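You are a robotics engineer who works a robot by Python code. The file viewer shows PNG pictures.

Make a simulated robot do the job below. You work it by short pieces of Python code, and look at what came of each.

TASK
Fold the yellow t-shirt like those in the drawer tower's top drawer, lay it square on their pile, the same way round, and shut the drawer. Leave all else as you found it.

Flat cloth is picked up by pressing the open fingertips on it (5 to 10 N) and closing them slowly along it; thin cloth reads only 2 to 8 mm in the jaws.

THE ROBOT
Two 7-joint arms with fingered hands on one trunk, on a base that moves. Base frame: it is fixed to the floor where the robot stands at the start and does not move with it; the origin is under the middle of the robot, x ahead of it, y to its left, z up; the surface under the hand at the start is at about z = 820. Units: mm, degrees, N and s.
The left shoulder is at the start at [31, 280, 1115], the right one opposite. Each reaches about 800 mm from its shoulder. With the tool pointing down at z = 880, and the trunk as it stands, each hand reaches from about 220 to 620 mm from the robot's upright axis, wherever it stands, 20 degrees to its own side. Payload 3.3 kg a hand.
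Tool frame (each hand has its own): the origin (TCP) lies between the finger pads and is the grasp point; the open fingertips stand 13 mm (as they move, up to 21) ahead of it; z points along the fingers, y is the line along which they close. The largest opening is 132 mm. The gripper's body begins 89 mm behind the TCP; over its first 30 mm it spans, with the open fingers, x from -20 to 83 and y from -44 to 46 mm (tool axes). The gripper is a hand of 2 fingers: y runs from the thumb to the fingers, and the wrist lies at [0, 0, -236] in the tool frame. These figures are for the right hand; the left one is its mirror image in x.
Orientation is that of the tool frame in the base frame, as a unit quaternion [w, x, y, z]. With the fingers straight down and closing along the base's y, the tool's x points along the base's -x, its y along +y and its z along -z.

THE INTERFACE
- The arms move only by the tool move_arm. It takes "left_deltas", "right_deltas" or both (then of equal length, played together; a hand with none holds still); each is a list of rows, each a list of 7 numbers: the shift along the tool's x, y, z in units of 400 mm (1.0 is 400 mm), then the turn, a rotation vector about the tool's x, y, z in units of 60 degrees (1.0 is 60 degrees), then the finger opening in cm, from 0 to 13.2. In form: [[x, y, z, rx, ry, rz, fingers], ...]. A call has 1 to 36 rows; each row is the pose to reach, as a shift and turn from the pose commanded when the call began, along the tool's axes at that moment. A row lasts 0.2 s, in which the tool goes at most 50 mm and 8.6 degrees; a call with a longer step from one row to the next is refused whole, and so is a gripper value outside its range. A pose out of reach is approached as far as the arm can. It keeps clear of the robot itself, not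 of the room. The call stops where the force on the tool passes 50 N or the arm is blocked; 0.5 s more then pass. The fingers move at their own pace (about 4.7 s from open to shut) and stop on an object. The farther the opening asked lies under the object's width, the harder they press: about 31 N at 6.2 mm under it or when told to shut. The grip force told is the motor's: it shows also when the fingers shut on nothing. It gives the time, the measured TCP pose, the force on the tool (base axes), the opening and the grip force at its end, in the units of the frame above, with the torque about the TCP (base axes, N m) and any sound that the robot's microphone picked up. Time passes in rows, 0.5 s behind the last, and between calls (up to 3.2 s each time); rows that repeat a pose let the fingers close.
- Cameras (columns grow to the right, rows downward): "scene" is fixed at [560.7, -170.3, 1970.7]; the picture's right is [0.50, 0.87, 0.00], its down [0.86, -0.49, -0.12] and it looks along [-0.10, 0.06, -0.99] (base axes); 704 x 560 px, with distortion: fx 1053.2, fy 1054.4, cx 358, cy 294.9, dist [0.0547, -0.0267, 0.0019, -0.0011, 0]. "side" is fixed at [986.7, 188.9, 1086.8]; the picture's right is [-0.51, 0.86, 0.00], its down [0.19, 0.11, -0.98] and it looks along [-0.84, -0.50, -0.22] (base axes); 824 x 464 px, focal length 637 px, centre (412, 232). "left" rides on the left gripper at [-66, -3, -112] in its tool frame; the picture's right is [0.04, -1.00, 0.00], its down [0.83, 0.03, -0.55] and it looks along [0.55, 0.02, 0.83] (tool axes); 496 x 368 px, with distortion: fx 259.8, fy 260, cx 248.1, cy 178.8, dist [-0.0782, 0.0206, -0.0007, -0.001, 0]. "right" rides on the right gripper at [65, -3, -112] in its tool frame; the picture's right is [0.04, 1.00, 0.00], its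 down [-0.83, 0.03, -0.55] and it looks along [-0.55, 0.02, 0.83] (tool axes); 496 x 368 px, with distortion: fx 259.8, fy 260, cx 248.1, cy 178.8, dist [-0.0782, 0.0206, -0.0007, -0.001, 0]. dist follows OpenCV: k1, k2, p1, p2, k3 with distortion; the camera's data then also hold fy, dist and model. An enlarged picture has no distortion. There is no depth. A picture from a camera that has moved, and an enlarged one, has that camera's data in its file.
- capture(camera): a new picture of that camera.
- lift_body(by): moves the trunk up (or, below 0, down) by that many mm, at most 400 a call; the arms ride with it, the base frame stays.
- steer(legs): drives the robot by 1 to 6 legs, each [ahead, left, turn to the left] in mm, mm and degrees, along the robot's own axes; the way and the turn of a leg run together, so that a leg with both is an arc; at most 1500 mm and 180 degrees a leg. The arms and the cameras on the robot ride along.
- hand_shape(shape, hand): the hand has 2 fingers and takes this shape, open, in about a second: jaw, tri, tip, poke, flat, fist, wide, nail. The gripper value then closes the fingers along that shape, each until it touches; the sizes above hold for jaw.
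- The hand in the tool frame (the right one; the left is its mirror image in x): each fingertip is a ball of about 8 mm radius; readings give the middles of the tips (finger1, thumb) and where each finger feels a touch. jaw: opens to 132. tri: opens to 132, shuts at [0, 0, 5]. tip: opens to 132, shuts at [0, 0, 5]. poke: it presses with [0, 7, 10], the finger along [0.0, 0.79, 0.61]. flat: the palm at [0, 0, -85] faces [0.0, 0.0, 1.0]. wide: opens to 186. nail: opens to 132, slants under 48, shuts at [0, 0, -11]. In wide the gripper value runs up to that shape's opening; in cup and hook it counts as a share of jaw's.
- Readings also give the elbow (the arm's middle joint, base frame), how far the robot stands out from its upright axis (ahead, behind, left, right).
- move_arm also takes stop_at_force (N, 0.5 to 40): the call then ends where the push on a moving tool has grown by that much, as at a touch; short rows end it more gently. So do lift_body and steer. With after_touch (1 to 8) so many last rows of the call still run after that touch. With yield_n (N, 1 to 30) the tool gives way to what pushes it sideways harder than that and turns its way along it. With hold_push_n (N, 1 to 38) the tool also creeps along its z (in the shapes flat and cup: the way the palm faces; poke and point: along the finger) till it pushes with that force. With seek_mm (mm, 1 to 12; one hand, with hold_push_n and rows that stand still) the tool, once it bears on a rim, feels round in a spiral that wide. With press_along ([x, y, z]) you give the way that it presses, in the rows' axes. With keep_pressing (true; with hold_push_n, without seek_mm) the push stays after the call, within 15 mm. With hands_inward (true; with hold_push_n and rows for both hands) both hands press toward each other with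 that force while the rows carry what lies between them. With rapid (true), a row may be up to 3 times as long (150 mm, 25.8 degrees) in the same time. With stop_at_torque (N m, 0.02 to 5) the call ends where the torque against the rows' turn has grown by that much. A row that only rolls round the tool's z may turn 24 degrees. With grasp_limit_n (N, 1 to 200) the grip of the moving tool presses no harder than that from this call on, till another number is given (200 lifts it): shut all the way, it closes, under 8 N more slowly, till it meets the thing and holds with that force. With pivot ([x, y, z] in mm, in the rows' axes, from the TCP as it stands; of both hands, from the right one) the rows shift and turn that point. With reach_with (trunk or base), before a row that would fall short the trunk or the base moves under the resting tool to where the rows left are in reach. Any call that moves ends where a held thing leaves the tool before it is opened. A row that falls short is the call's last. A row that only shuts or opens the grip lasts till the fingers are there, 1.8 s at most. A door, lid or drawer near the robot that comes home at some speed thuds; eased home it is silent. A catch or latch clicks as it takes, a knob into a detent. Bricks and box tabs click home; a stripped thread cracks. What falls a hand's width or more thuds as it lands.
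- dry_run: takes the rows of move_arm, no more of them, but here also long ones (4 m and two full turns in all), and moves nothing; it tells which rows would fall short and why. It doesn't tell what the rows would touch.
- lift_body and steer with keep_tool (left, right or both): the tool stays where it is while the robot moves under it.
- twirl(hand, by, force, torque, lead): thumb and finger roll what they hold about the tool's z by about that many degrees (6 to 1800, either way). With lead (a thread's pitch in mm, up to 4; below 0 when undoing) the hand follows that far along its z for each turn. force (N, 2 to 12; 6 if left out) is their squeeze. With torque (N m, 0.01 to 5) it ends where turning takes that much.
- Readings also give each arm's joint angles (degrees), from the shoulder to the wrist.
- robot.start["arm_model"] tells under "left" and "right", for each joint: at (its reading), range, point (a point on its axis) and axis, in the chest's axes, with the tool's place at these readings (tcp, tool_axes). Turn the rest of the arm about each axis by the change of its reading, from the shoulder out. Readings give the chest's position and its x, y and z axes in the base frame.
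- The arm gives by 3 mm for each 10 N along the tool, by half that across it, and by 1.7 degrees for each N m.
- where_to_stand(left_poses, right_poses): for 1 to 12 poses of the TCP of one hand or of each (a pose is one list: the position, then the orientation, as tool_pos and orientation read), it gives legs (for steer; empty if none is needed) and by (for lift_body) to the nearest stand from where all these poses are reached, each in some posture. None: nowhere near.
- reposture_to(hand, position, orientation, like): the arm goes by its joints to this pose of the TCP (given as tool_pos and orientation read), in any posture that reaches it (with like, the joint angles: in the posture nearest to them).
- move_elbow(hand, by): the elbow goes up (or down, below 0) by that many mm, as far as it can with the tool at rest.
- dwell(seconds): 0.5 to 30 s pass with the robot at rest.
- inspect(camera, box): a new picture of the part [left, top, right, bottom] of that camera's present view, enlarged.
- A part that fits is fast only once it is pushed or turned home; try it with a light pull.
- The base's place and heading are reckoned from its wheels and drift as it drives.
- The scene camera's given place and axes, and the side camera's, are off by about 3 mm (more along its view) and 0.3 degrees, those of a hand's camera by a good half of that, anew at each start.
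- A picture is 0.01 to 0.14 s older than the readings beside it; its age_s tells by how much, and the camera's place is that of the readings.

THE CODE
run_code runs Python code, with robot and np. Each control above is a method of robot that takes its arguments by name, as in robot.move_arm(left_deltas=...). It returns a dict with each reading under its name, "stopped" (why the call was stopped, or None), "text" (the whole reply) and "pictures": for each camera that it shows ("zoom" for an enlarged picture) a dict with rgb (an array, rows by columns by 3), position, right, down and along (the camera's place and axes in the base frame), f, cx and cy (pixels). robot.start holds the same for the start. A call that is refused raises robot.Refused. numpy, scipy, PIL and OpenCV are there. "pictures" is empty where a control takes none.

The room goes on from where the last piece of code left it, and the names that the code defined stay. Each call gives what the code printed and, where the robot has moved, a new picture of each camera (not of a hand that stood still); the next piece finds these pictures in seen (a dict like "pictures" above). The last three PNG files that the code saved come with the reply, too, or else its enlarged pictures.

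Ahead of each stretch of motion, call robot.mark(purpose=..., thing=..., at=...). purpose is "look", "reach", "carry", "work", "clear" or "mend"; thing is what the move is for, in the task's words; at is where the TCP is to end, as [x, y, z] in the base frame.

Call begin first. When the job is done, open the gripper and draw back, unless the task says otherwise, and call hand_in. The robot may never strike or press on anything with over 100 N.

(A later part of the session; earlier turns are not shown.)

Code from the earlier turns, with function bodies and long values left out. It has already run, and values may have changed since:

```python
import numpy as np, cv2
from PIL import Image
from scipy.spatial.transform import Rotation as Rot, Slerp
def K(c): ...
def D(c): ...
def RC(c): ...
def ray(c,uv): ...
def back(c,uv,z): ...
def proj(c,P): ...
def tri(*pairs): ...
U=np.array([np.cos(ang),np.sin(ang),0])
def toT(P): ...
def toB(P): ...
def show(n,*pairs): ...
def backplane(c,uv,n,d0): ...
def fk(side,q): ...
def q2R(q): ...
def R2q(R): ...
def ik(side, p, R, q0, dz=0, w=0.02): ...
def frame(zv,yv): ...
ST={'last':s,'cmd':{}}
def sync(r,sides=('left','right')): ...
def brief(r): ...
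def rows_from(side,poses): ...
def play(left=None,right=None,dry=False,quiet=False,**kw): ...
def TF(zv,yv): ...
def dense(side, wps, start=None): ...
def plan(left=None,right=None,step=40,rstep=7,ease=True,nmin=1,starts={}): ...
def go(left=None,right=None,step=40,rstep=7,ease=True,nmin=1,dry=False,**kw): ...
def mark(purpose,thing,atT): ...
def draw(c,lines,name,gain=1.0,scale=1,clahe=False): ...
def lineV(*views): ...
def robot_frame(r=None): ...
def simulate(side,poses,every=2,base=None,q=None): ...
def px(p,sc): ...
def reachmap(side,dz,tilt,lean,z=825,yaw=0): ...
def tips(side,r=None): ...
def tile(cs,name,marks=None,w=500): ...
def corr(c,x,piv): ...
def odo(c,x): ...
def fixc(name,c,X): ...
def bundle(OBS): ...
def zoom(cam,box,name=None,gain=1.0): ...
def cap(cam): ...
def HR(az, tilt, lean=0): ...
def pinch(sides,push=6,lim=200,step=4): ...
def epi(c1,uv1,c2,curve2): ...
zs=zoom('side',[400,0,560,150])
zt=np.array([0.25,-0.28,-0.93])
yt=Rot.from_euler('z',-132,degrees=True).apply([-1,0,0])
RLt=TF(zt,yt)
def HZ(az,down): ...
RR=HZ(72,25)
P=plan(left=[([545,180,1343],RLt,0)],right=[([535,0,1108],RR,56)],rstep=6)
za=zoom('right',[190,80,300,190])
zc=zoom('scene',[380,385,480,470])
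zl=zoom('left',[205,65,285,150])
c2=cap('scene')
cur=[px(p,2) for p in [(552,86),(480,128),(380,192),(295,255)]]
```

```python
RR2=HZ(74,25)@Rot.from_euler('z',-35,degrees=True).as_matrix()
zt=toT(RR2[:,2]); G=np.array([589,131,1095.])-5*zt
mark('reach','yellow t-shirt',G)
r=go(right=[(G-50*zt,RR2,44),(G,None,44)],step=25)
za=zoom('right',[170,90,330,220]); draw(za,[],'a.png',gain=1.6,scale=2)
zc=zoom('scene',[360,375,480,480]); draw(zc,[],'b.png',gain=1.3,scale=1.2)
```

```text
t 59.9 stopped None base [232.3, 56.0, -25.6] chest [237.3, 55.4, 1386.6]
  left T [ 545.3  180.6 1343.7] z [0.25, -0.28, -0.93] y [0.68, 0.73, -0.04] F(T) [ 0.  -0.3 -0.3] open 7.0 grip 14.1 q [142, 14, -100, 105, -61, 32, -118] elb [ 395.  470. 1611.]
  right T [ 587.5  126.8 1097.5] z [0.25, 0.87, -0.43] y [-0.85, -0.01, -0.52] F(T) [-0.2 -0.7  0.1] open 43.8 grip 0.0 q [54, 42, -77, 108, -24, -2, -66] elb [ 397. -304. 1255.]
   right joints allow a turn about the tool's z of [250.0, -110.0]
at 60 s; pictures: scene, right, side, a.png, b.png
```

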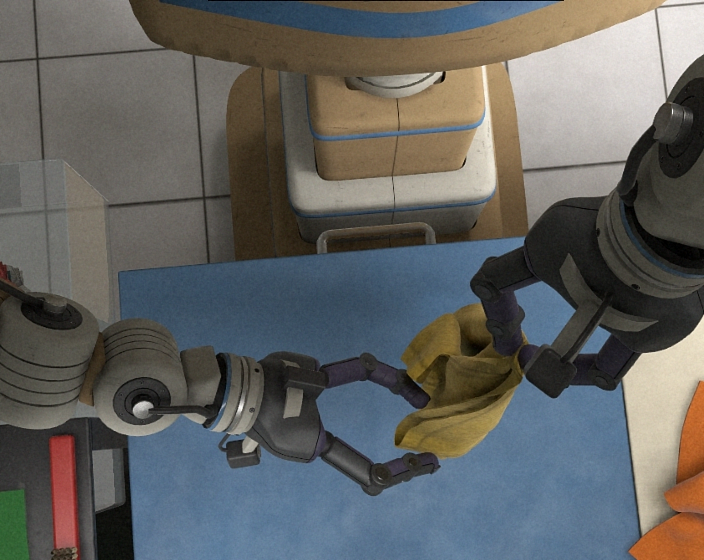

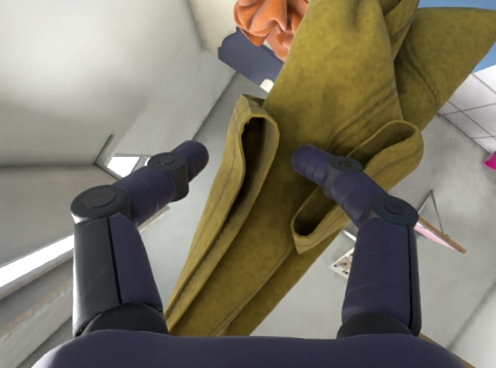

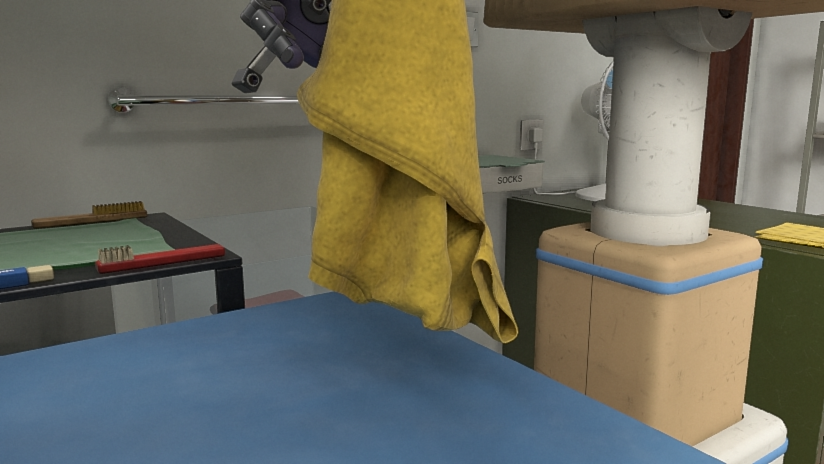

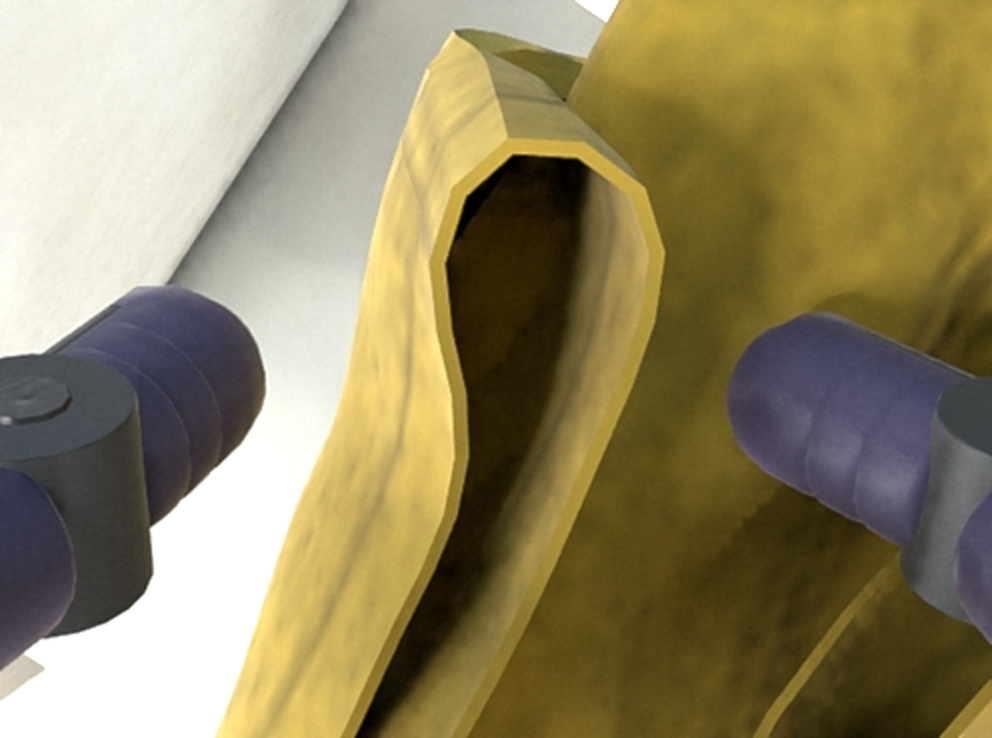

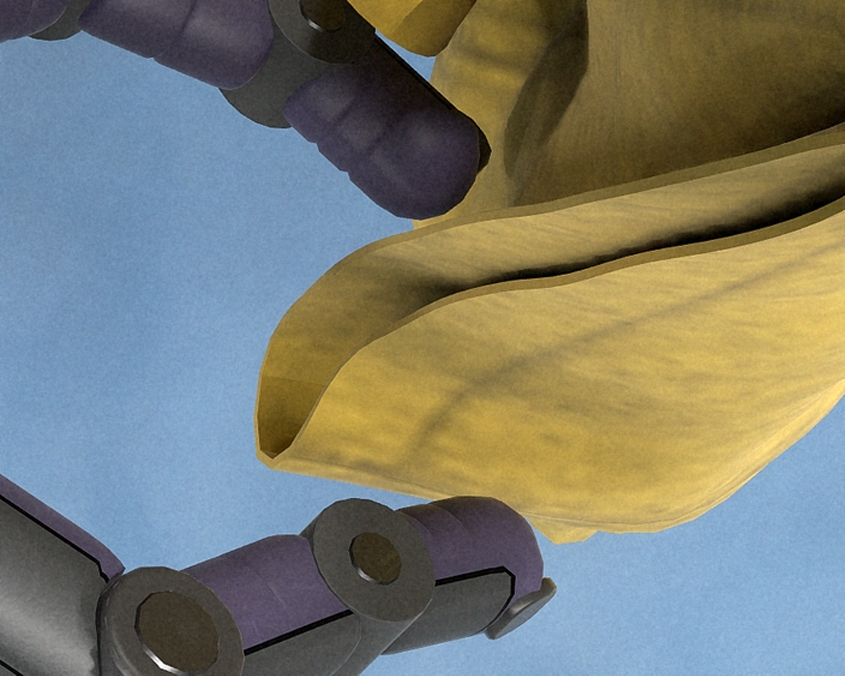

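```python
mark('work','yellow t-shirt',[560,25,1280])
p,R,g=ST['cmd']['right']
r=play(right=[(p,R,0)],grasp_limit_n=200)
L0=toT(ST['cmd']['left'][0]);R0_=toT(ST['cmd']['right'][0]); L1=np.array([560,275,1280.]);R1_=np.array([560,25,1280.])
def pair_path(L0,R0,L1,R1,RL0,RR0,RL1,RR1,n=6,g=0):
    m0,m1=(L0+R0)/2,(L1+R1)/2; d0,d1=L0-R0,L1-R1; l0,l1=np.linalg.norm(d0),np.linalg.norm(d1)
    ax=np.cross(d0/l0,d1/l1); an=np.arccos(np.clip(d0@d1/l0/l1,-1,1)); ax=ax/(np.linalg.norm(ax)+1e-9)
    sl=Slerp([0,1],Rot.from_matrix([RL0,RL1]));sr=Slerp([0,1],Rot.from_matrix([RR0,RR1])); Lw=[];Rw=[]
    for t in np.linspace(0,1,n+1)[1:]:
        d=Rot.from_rotvec(ax*an*t).apply(d0/l0)*(l0+(l1-l0)*t); m=m0+(m1-m0)*t
        Lw.append((m+d/2,sl(t).as_matrix(),g));Rw.append((m-d/2,sr(t).as_matrix(),g))
    return Lw,Rw
Lw,Rw=pair_path(L0,R0_,L1,R1_,ST['cmd']['left'][1],ST['cmd']['right'][1],HR(0,20,-20),HR(0,20,25))
P=plan(left=Lw,right=Rw,step=25,rstep=6)
simulate('left',P['left'],6);simulate('right',P['right'],6)
if r['right_opening']>1.0 and r['right_opening']<15: r=play(**P)
```

```text
t 62.8 stopped None base [232.3, 56.0, -25.6] chest [237.2, 55.4, 1386.6]
  left T [ 545.3  180.6 1343.7] z [0.25, -0.28, -0.93] y [0.68, 0.73, -0.04] F(T) [-0.  -0.2 -0.5] open 7.0 grip 14.4 q [142, 14, -100, 105, -61, 32, -118] elb [ 395.  470. 1611.]
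  right T [ 587.5  126.7 1097.5] z [0.25, 0.87, -0.43] y [-0.85, -0.01, -0.52] F(T) [-0.2 -0.7  0.2] open 0.0 grip 31.1 q [54, 42, -77, 108, -24, -2, -66] elb [ 397. -304. 1255.]
   left_mean force [-0.1, -0.06, -0.46]
   right_mean force [-0.42, -0.46, 0.06]
   right joints allow a turn about the tool's z of [250.0, -110.0]
0 [ 545.  184. 1343.] [ 144.   15.  -97.  108.  -62.   31. -112.] 0.0 elb [ 410.  475. 1609.]
6 [ 547.  224. 1340.] [141.  25. -94. 115. -65.  29. -79.] 0.0 elb [ 412.  523. 1591.]
12 [ 551.  255. 1324.] [138.  33. -93. 122. -66.  24. -45.] 0.0 elb [ 413.  559. 1570.]
18 [ 556.  272. 1299.] [134.  36. -93. 128. -67.  18.  -9.] 0.0 elb [ 417.  576. 1551.]
23 [ 560.  275. 1280.] [132.  36. -94. 130. -67.  13.  16.] 0.0 elb [ 425.  575. 1543.]
0 [ 587.  122. 1100.] [ 56.  43. -77. 111. -25.  -4. -65.] 0.0 elb [ 406. -313. 1252.]
6 [ 582.   80. 1135.] [ 66.  49. -74. 123. -38. -13. -46.] 0.0 elb [ 408. -337. 1297.]
12 [ 575.   48. 1182.] [ 82.  49. -72. 131. -57. -12. -20.] 0.0 elb [ 424. -339. 1355.]
18 [ 566.   29. 1239.] [101.  43. -70. 133. -74.  -1.   3.] 0.0 elb [ 443. -316. 1426.]
23 [ 560.   25. 1280.] [112.  37. -70. 129. -82.   9.  13.] 0.0 elb [ 450. -288. 1476.]
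at 63 s; pictures: scene, right, side
```

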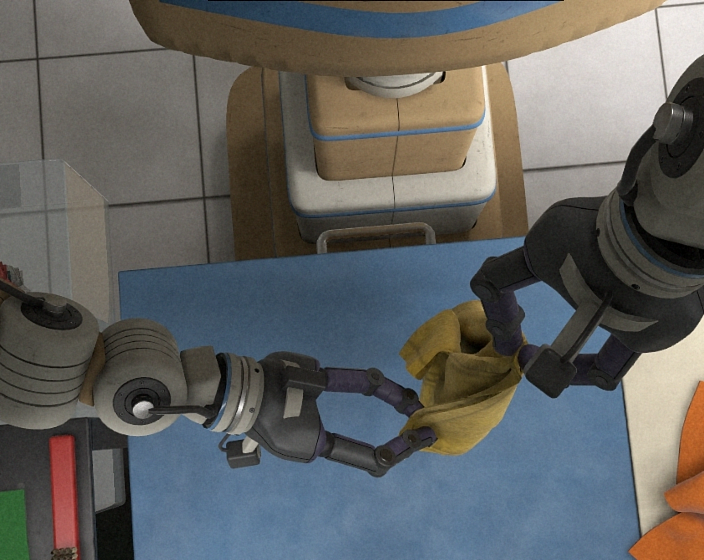

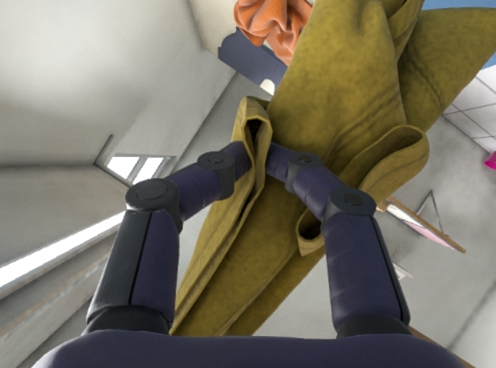

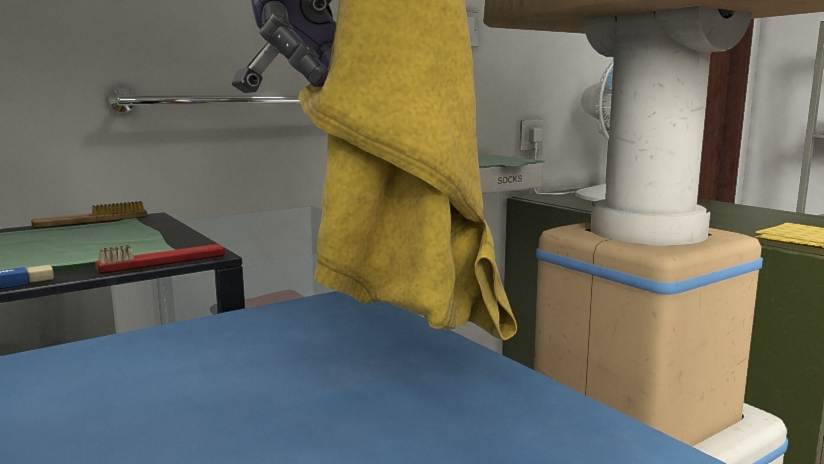

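```python
r=play(**P)
zs=zoom('side',[200,0,600,400]); draw(zs,[],'a.png',gain=1.2,scale=1.5)
```

```text
t 68.8 stopped None base [232.3, 56.0, -25.6] chest [237.6, 56.2, 1386.3]
  left T [ 559.4  275.1 1280.2] z [0.34, -0.32, -0.88] y [-0.94, -0.12, -0.32] F(T) [ 0.1 -0.4 -0.4] open 7.0 grip 14.2 q [128, 36, -94, 127, -67, 13, 14] elb [ 414.  574. 1542.]
  right T [ 559.3   24.7 1279.5] z [0.34, 0.4, -0.85] y [-0.94, 0.14, -0.31] F(T) [ 0.3  0.7 -0.6] open 0.0 grip 31.4 q [117, 39, -82, 128, -73, 10, 11] elb [ 419. -293. 1500.]
   left joints allow a turn about the tool's z of [180.0, -160.0]
   right joints allow a turn about the tool's z of [160.0, -180.0]
at 69 s; pictures: scene, right, left, side, a.png
```

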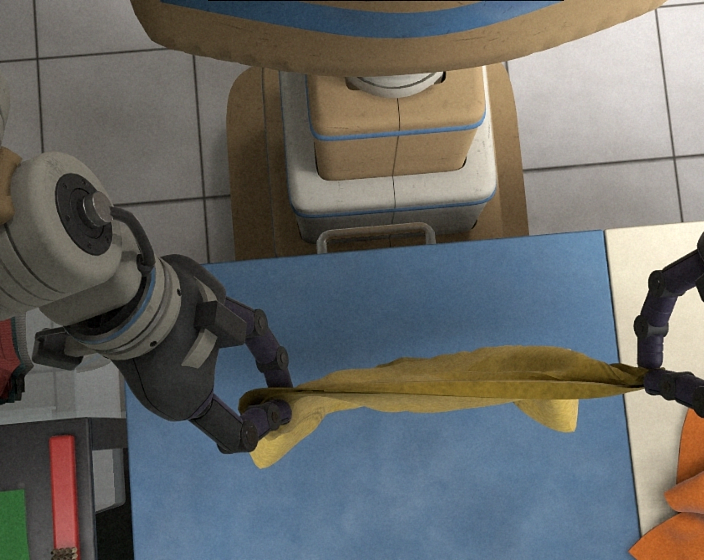

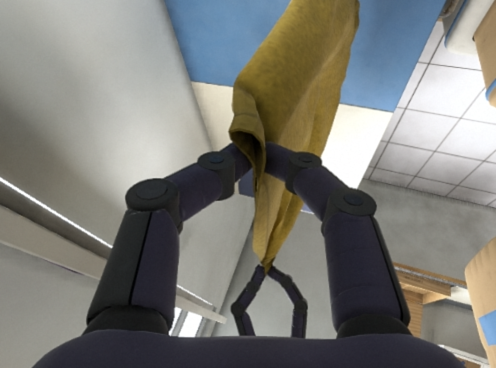

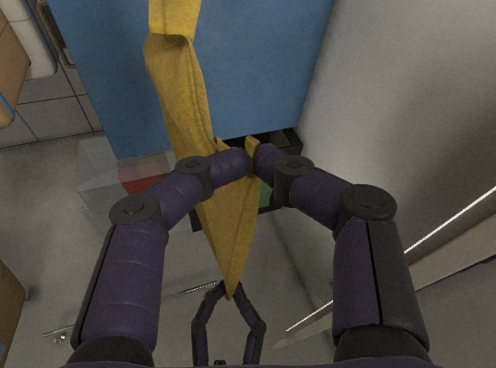

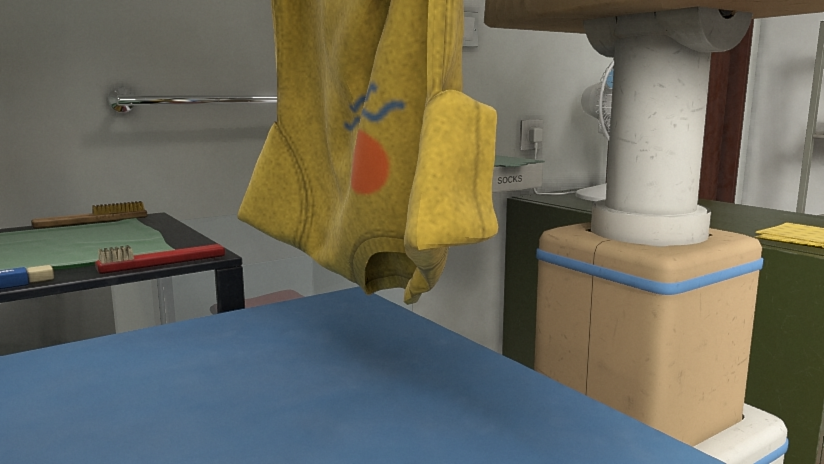

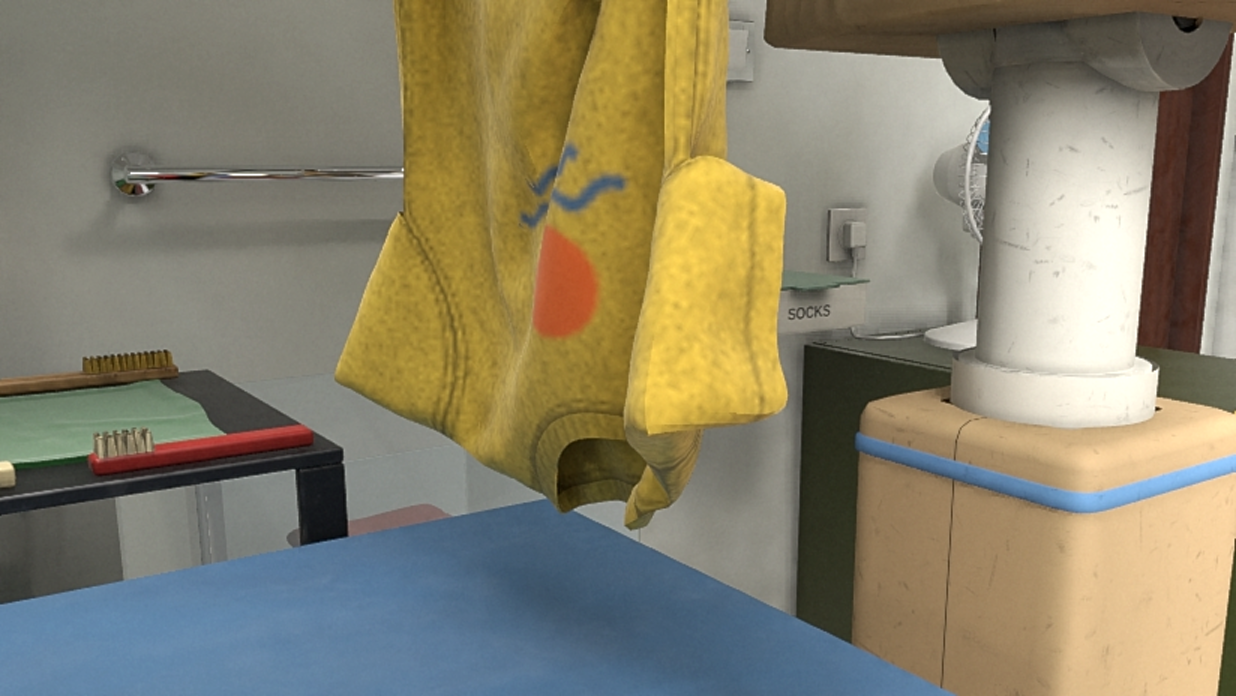

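```python
zc=zoom('scene',[220,320,660,490]); draw(zc,[],'a.png',gain=1.3,scale=1.6)
cs=cap('scene')
show('r sleeve',(zs,px((336,378),1.5)),(cs,(262,469)))
show('l sleeve',(zs,px((650,432),1.5)),(cs,(572,432)))
print('collar',toT(backplane(zs,[px(p,1.5) for p in [(560,512),(632,528),(590,440),(402,212),(440,432),(670,165)]],U,555)))
```

```text
r sleeve base [ 548.1 -270.9  968.1] T [611.2 -15.5 968.1] [0.3, 0.3]
l sleeve base [663.5  -4.6 994. ] T [604.  274.7 994. ] [0.5, 0.5]
collar [[ 555.   131.4  917.6]
 [ 555.   193.4  926.6]
 [ 555.   159.8  960. ]
 [ 555.   -42.4 1056.9]
 [ 555.    -3.5  931.1]
 [ 555.   221.5 1084.5]]
at 70 s; pictures: a.png
```

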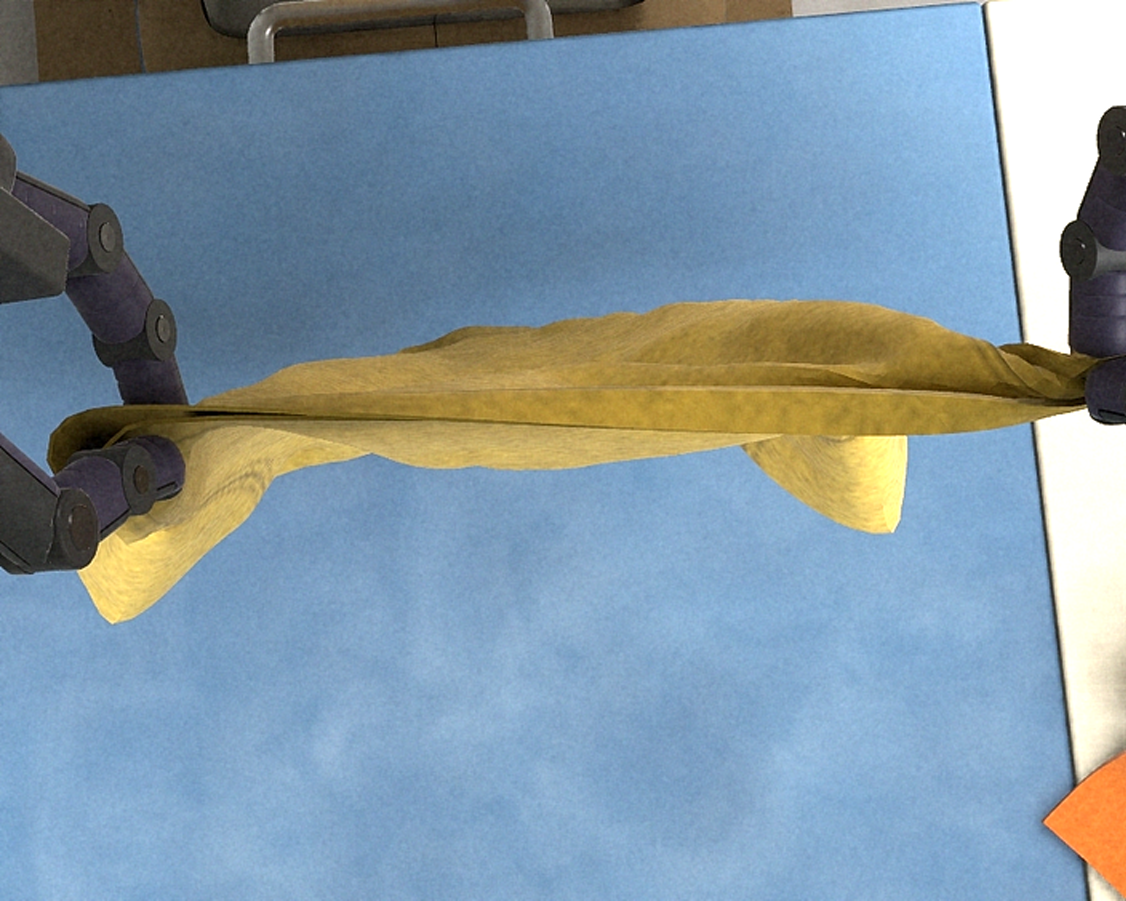

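```python
o,Rb,dz0=robot_frame()
for dz in (180,130,90,50):
  print('dz',dz)
  for sd,vv,ln in (('left',275,-20),('right',25,20)):
    q=np.array(ST['last'][sd+'_joint angles']); out=[]
    for pt,tl in (([560,vv,1200],20),([480,vv,1195],8),([435,vv,1190],0),([520,vv,1090],15),([650,vv,960],30),([790,vv,835],42)):
        q,e,pts=ik(sd,Rb.T@(toB(pt)-o),Rb.T@HR(0,tl,ln),q,dz); out.append((round(e),q.round().astype(int).tolist()))
    print(sd,out)
```

```text
dz 180
left [(0, [132, 36, -92, 129, -68, 15, 16]), (0, [134, 39, -88, 136, -65, 29, 24]), (0, [133, 40, -85, 139, -61, 36, 28]), (0, [118, 36, -98, 141, -64, -2, 20]), (0, [95, 32, -115, 114, -41, -34, -13]), (0, [76, 13, -128, 61, -6, -22, -33])]
right [(0, [123, 33, -81, 126, -78, 13, 14]), (0, [124, 36, -76, 134, -74, 28, 22]), (0, [123, 37, -74, 137, -71, 35, 26]), (0, [109, 34, -87, 138, -73, -2, 19]), (0, [89, 31, -105, 112, -47, -34, -17]), (0, [72, 12, -120, 58, -9, -21, -40])]
dz 130
left [(0, [138, 35, -90, 122, -72, 24, 13]), (0, [139, 38, -84, 129, -69, 38, 21]), (0, [138, 40, -81, 132, -65, 46, 26]), (0, [125, 37, -92, 139, -66, 9, 22]), (0, [102, 33, -110, 118, -51, -29, -6]), (0, [83, 17, -125, 73, -13, -26, -31])]
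right [(0, [130, 32, -79, 119, -81, 21, 10]), (0, [130, 35, -73, 126, -79, 36, 18]), (0, [129, 36, -70, 130, -75, 44, 23]), (0, [115, 34, -81, 137, -76, 9, 20]), (0, [94, 32, -99, 115, -58, -30, -9]), (0, [79, 17, -117, 70, -15, -26, -38])]
dz 90
left [(0, [143, 34, -89, 115, -75, 30, 9]), (0, [144, 36, -83, 121, -73, 45, 16]), (0, [142, 38, -79, 125, -70, 52, 21]), (0, [130, 38, -88, 135, -68, 18, 21]), (0, [107, 33, -106, 120, -57, -24, -1]), (0, [88, 20, -122, 80, -19, -27, -29])]
right [(0, [135, 30, -78, 112, -84, 27, 6]), (0, [135, 33, -72, 119, -83, 42, 13]), (0, [134, 34, -68, 122, -81, 50, 18]), (0, [120, 34, -77, 133, -78, 16, 19]), (0, [99, 32, -95, 117, -64, -25, -4]), (0, [84, 20, -114, 77, -22, -27, -36])]
dz 50
left [(0, [148, 31, -90, 106, -78, 36, 3]), (0, [149, 34, -83, 112, -78, 50, 9]), (0, [147, 35, -79, 116, -77, 58, 15]), (0, [134, 37, -86, 131, -71, 25, 19]), (0, [112, 33, -103, 121, -61, -17, 3]), (0, [93, 22, -119, 85, -25, -27, -27])]
right [(0, [142, 28, -82, 103, -84, 33, 0]), (0, [144, 31, -77, 110, -84, 48, 7]), (0, [142, 32, -73, 113, -83, 56, 12]), (0, [129, 35, -79, 128, -76, 24, 17]), (0, [108, 31, -97, 119, -65, -18, 0]), (0, [90, 21, -114, 82, -27, -27, -30])]
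at 70 s; pictures: none, as the robot has not moved
```

```python
mark('work','yellow t-shirt',[785,150,838])
r=robot.lift_body(by=-78); sync(r); brief(r)
def both(pts,half=126,vc=150,ln=20):
    return dict(left=[([u,vc+half,z],HR(0,t,-ln),0) for u,z,t in pts],right=[([u,vc-half,z],HR(0,t,ln),0) for u,z,t in pts])
P1=plan(**both([(418,1198,0)]),step=26)
st={sd:P1[sd][-1] for sd in P1}
P2=plan(**both([(424,1172,2),(450,1140,6),(540,1060,18),(650,960,32),(745,878,42),(787,840,45)]),step=24,starts=st)
PP={sd:P1[sd]+P2[sd] for sd in P1}; print(len(P1['left']),len(P2['left']))
play(**PP,dry=True)
```

```text
t 71.5 stopped None base [232.3, 56.0, -25.6] chest [238.2, 56.0, 1309.3]
  left T [ 559.7  275.8 1203.2] z [0.34, -0.32, -0.88] y [-0.94, -0.12, -0.32] F(T) [ 0.1 -0.4 -0.4] open 7.0 grip 13.7 q [114, 34, -74, 126, -84, 10, 13] elb [ 446.  569. 1419.]
  right T [ 558.5   24.9 1202.3] z [0.34, 0.4, -0.85] y [-0.94, 0.14, -0.31] F(T) [ 0.1  0.4 -0.5] open 0.0 grip 30.8 q [107, 37, -68, 127, -84, 8, 10] elb [ 438. -286. 1393.]
7 23
every row is in reach
left fingertips at the last pose, as now bent (base frame): [[828.0, -82.0, 835.0], [840.0, -84.0, 844.0]]
right fingertips at the last pose, as now bent (base frame): [[724.0, -304.0, 828.0], [732.0, -312.0, 839.0]]
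at 72 s; pictures: scene, right, left, side
```

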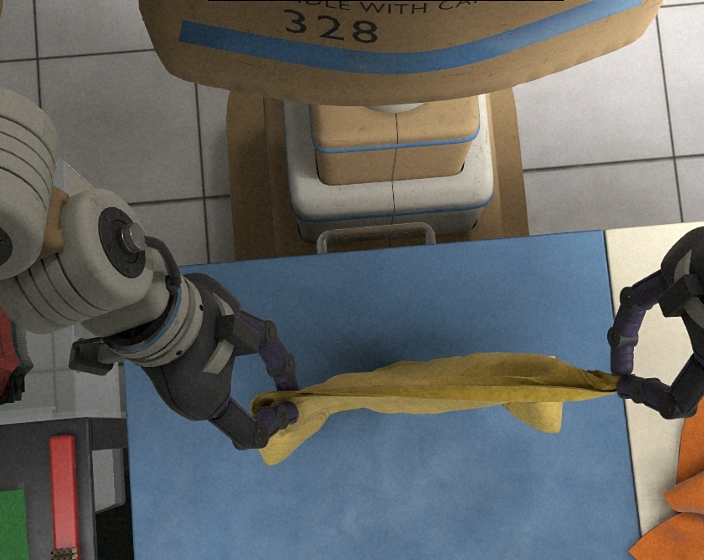

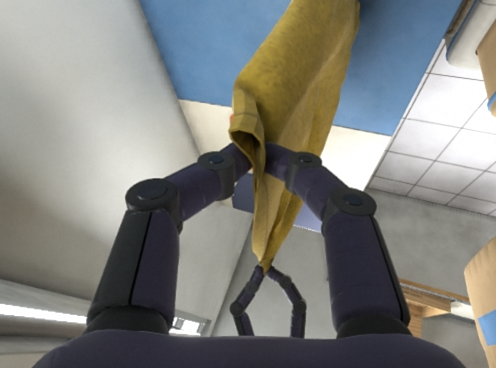

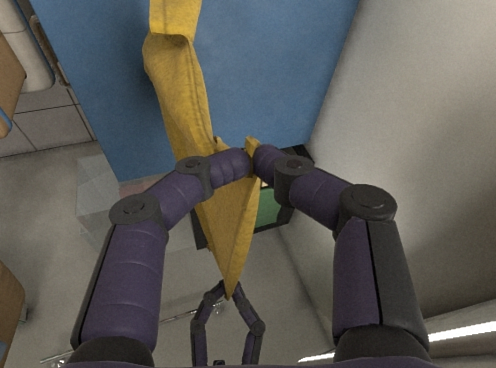

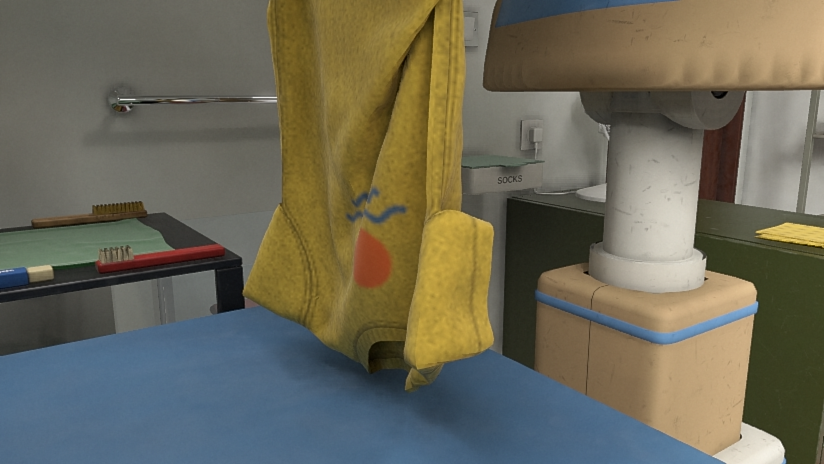

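```python
P1=plan(**both([(418,1198,0)]),step=26)
st={sd:P1[sd][-1] for sd in P1}
P2=plan(**both([(424,1172,2),(450,1140,6),(540,1060,18),(650,960,30),(745,880,36),(785,848,38)]),step=24,starts=st)
PP={sd:P1[sd]+P2[sd] for sd in P1}
r=play(**PP)
```

```text
t 79.6 stopped None base [232.3, 56.0, -25.6] chest [239.9, 55.4, 1309.3]
  left T [785.7 275.6 847.6] z [0.62, -0.27, -0.74] y [-0.79, -0.21, -0.58] F(T) [ 0.5  0.2 -0.4] open 5.2 grip 13.7 q [72, 13, -123, 57, -12, -16, -36] elb [ 483.  468. 1206.]
  right T [784.4  25.  847.2] z [0.61, 0.27, -0.74] y [-0.79, 0.21, -0.58] F(T) [-0.4  0.1 -0.4] open 0.0 grip 30.9 q [66, 13, -105, 53, -17, -17, -52] elb [ 464. -174. 1182.]
   left joints allow a turn about the tool's z of [150.0, -290.0]
   right joints allow a turn about the tool's z of [250.0, -150.0]
at 80 s; pictures: scene, right, left, side
```

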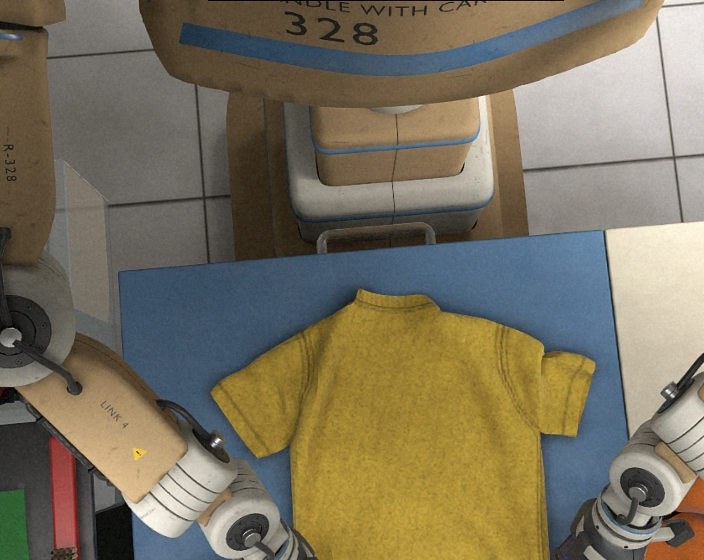

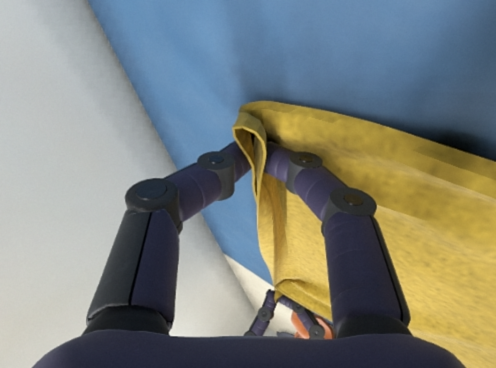

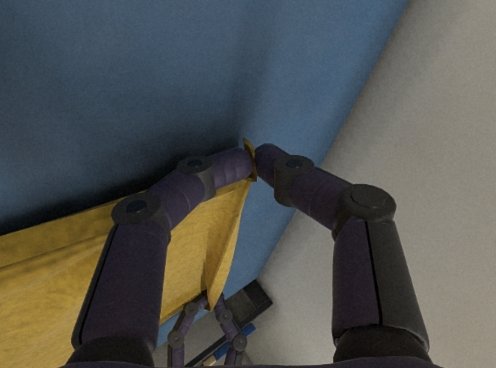

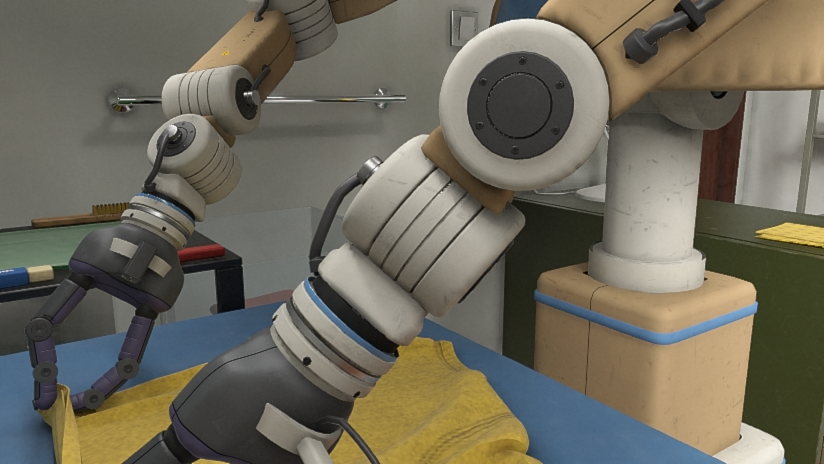

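```python
def topview(c,z,u0,u1,v0,v1,name,sc=2.,gain=1.15,lines=[],grid=50):
    vv,uu=np.meshgrid(np.arange(v0,v1,1/sc),np.arange(u0,u1,1/sc))
    P=toB(np.c_[uu.ravel(),vv.ravel(),np.full(uu.size,z)])
    X=(P-np.array(c['position']))@RC(c).T; x=X[:,0]/X[:,2];y=X[:,1]/X[:,2];k=D(c);r2=x*x+y*y;f=1+k[0]*r2+k[1]*r2*r2
    xd=x*f+2*k[2]*x*y+k[3]*(r2+2*x*x);yd=y*f+k[2]*(r2+2*y*y)+2*k[3]*x*y
    mx=xd*c['f']+c['cx'];my=yd*c.get('fy',c['f'])+c['cy']; mx[X[:,2]<1]=-9
    im=cv2.remap(np.clip(c['rgb']*float(gain),0,255).astype(np.uint8),mx.reshape(uu.shape).astype(np.float32),my.reshape(uu.shape).astype(np.float32),cv2.INTER_CUBIC)
    ov=im.copy()
    for u in range(int(np.ceil(u0/grid))*grid,int(u1),grid):
        y=int((u-u0)*sc);cv2.line(ov,(0,y),(im.shape[1],y),(255,255,255),1);cv2.putText(im,str(u),(2,y-2),0,.45,(255,255,255),1);cv2.putText(ov,str(u),(2,y-2),0,.45,(255,255,255),1)
    for v in range(int(np.ceil(v0/grid))*grid,int(v1),grid):
        x=int((v-v0)*sc);cv2.line(ov,(x,0),(x,im.shape[0]),(255,255,255),1);cv2.putText(im,str(v),(x+2,12),0,.45,(255,255,255),1);cv2.putText(ov,str(v),(x+2,12),0,.45,(255,255,255),1)
    im=cv2.addWeighted(im,.7,ov,.3,0)
    for L in lines:
        L=np.array(L,float).reshape(len(L),-1); pts=np.round(np.c_[(L[:,1]-v0)*sc,(L[:,0]-u0)*sc]).astype(np.int32)
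        if len(pts)==1: cv2.circle(im,tuple(map(int,pts[0])),4,(255,0,0),1)
        else: cv2.polylines(im,[pts],False,(255,0,0),1,cv2.LINE_AA)
    if name: Image.fromarray(im).save(name)
    return im
zc=zoom('scene',[195,240,615,560]); topview(zc,823,380,760,-100,400,'a.png',sc=2.4)
zl=zoom('left',[170,110,330,230]); draw(zl,[],'b.png',gain=1.5,scale=2)
zr=zoom('right',[190,80,350,220]); draw(zr,[],'c.png',gain=1.2,scale=2)
```

```text
at 80 s; pictures: a.png, b.png, c.png
```

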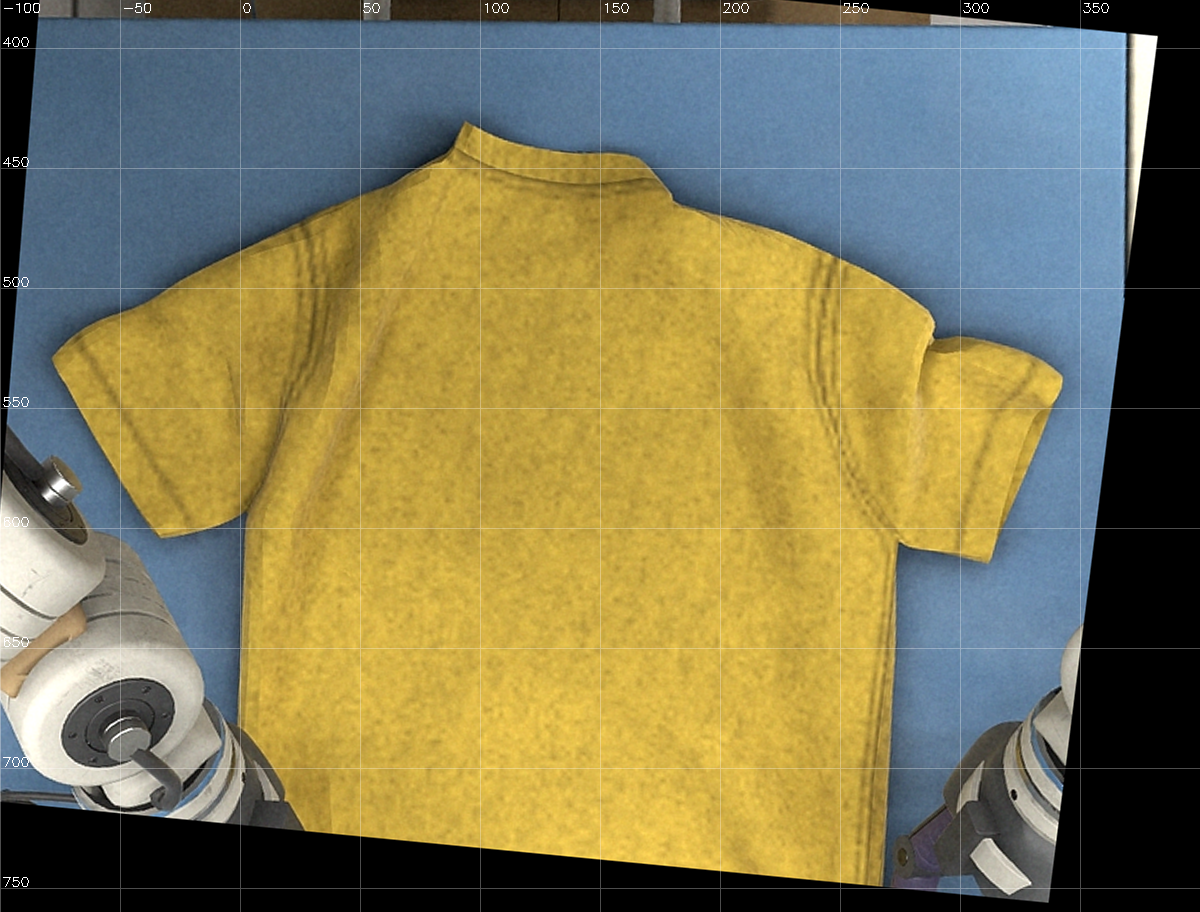

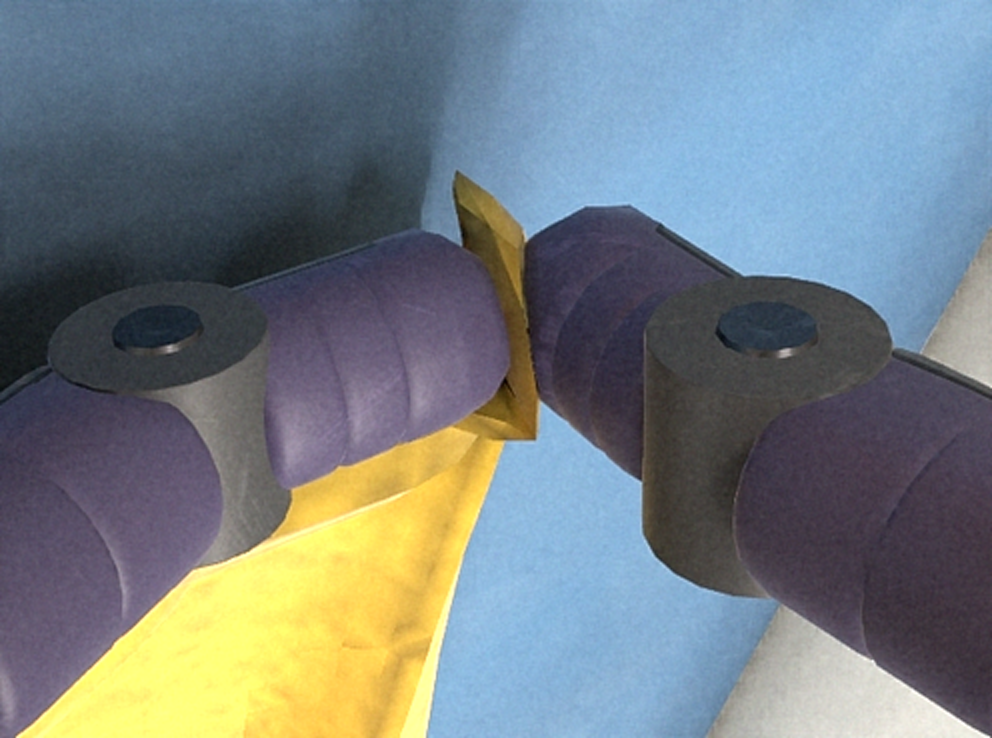

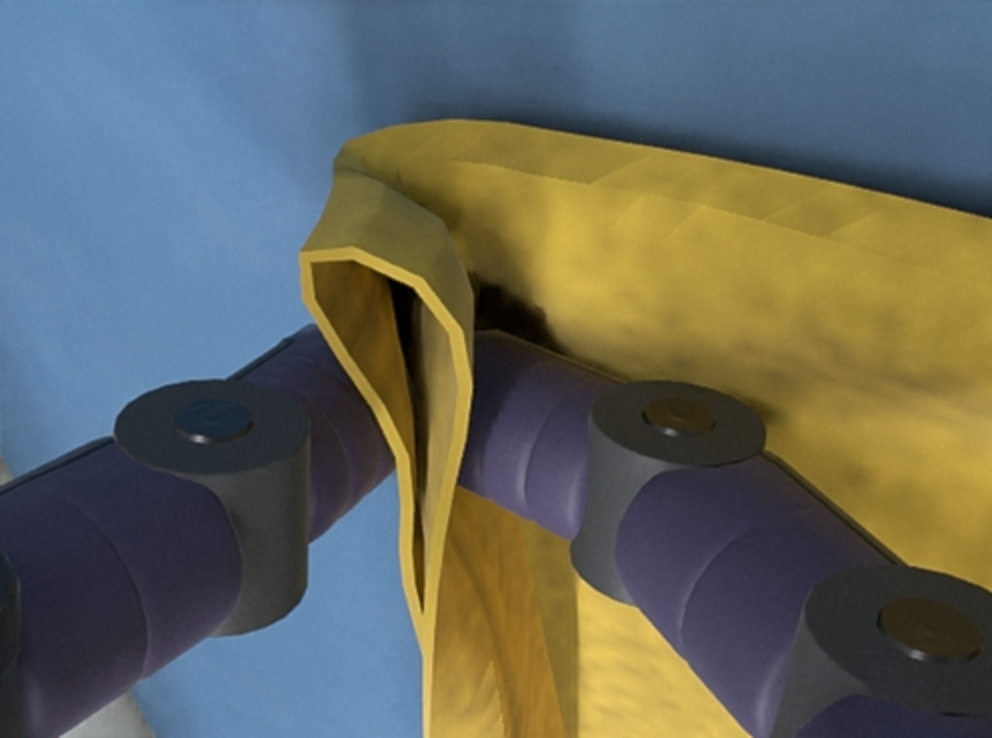

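```python
z1_=zoom('scene',[340,270,480,350]); draw(z1_,[],'a.png',gain=1.3,scale=1.4)
z2_=zoom('side',[380,320,560,440]); draw(z2_,[],'b.png',gain=1.3,scale=1.3)
z3_=zoom('scene',[490,320,610,445]); draw(z3_,[],'c.png',gain=1.3,scale=1.2)
```

```text
at 80 s; pictures: a.png, b.png, c.png
```

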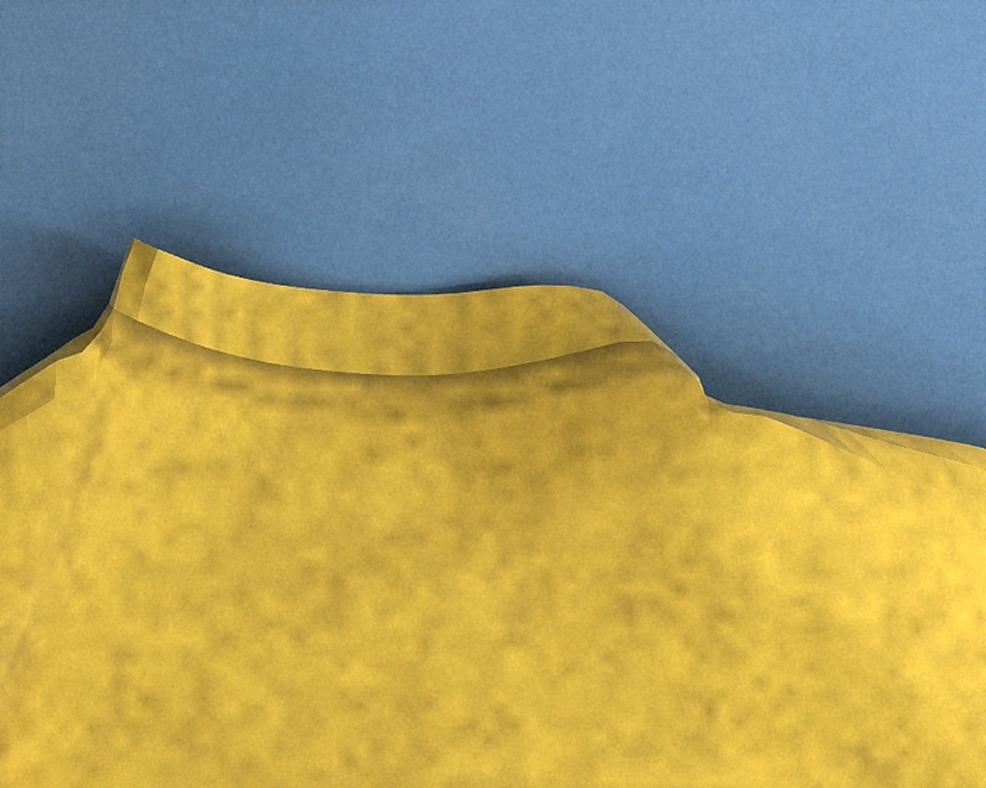

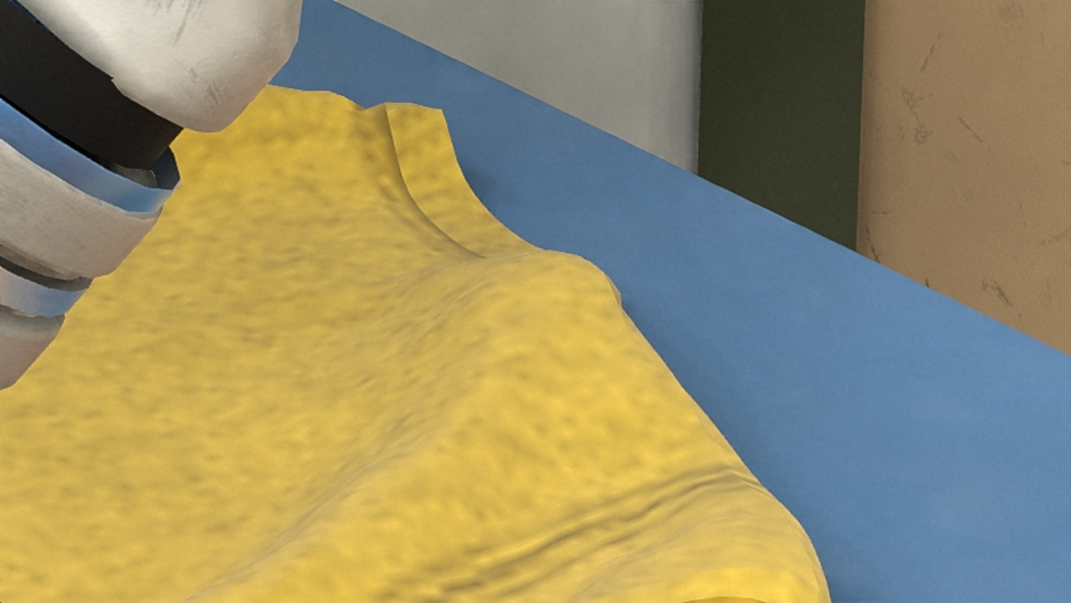

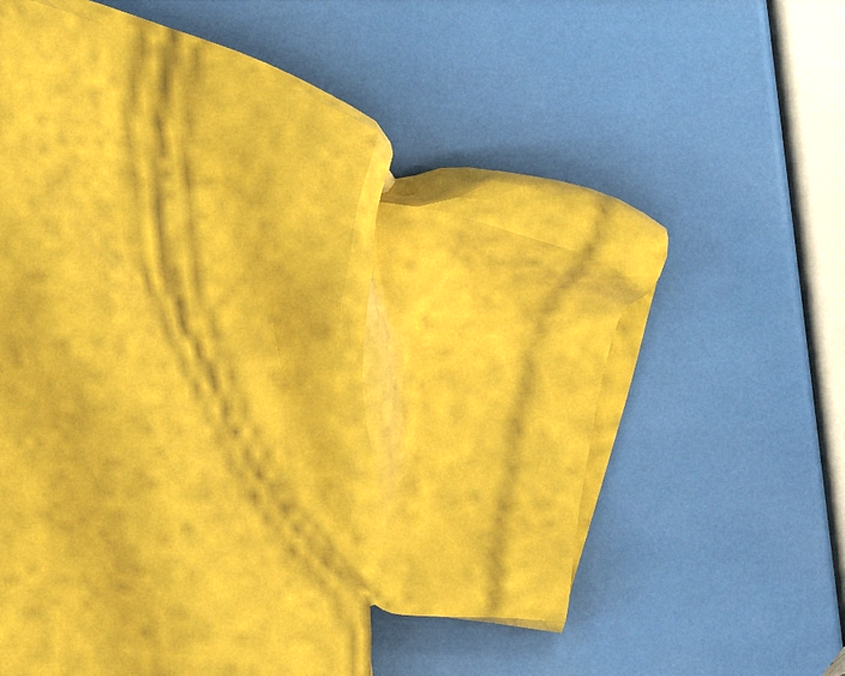

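```python
mark('clear','yellow t-shirt',[795,150,900])
def seq(side,items):
    out=[];R=ST['cmd'][side][1]
    for p,Rn,g in items:
        R=R if Rn is None else Rn; out.append((toB(p),R,g))
    return out
Ls=seq('left',[([787+du,277,848+dz],None,g) for du,dz,g in ((1,1,12),(4,3,18),(8,6,24),(12,10,30),(16,18,36),(16,32,40),(10,50,44),(0,65,44))])
Rs=seq('right',[([787+du,23,848+dz],None,g) for du,dz,g in ((1,1,12),(4,3,18),(8,6,24),(12,10,30),(16,18,36),(16,32,40),(10,50,44),(0,65,44))])
r=play(left=Ls,right=Rs)
cl=cap('left');cr=cap('right')
im1=topview(cl,822,680,860,-40,330,None,sc=2.4,gain=1.4);im2=topview(cr,822,680,860,-40,330,None,sc=2.4,gain=1.1); Image.fromarray(np.vstack([im1,im2])).save('a.png')
```

```text
t 82.1 stopped None base [232.3, 56.0, -25.6] chest [239.7, 55.4, 1309.2]
  left T [787.5 277.1 912.9] z [0.62, -0.27, -0.74] y [-0.78, -0.21, -0.58] F(T) [-0.2 -0.2 -0.6] open 43.2 grip 0.0 q [82, 18, -119, 71, -20, -20, -33] elb [ 491.  495. 1253.]
  right T [787.4  23.  912.7] z [0.61, 0.27, -0.74] y [-0.79, 0.21, -0.58] F(T) [-0.1 -0.  -0.2] open 44.1 grip 0.1 q [73, 19, -101, 67, -26, -22, -48] elb [ 473. -203. 1221.]
   left joints allow a turn about the tool's z of [160.0, -320.0]
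   right joints allow a turn about the tool's z of [270.0, -160.0]
at 82 s; pictures: scene, right, left, side, a.png
```

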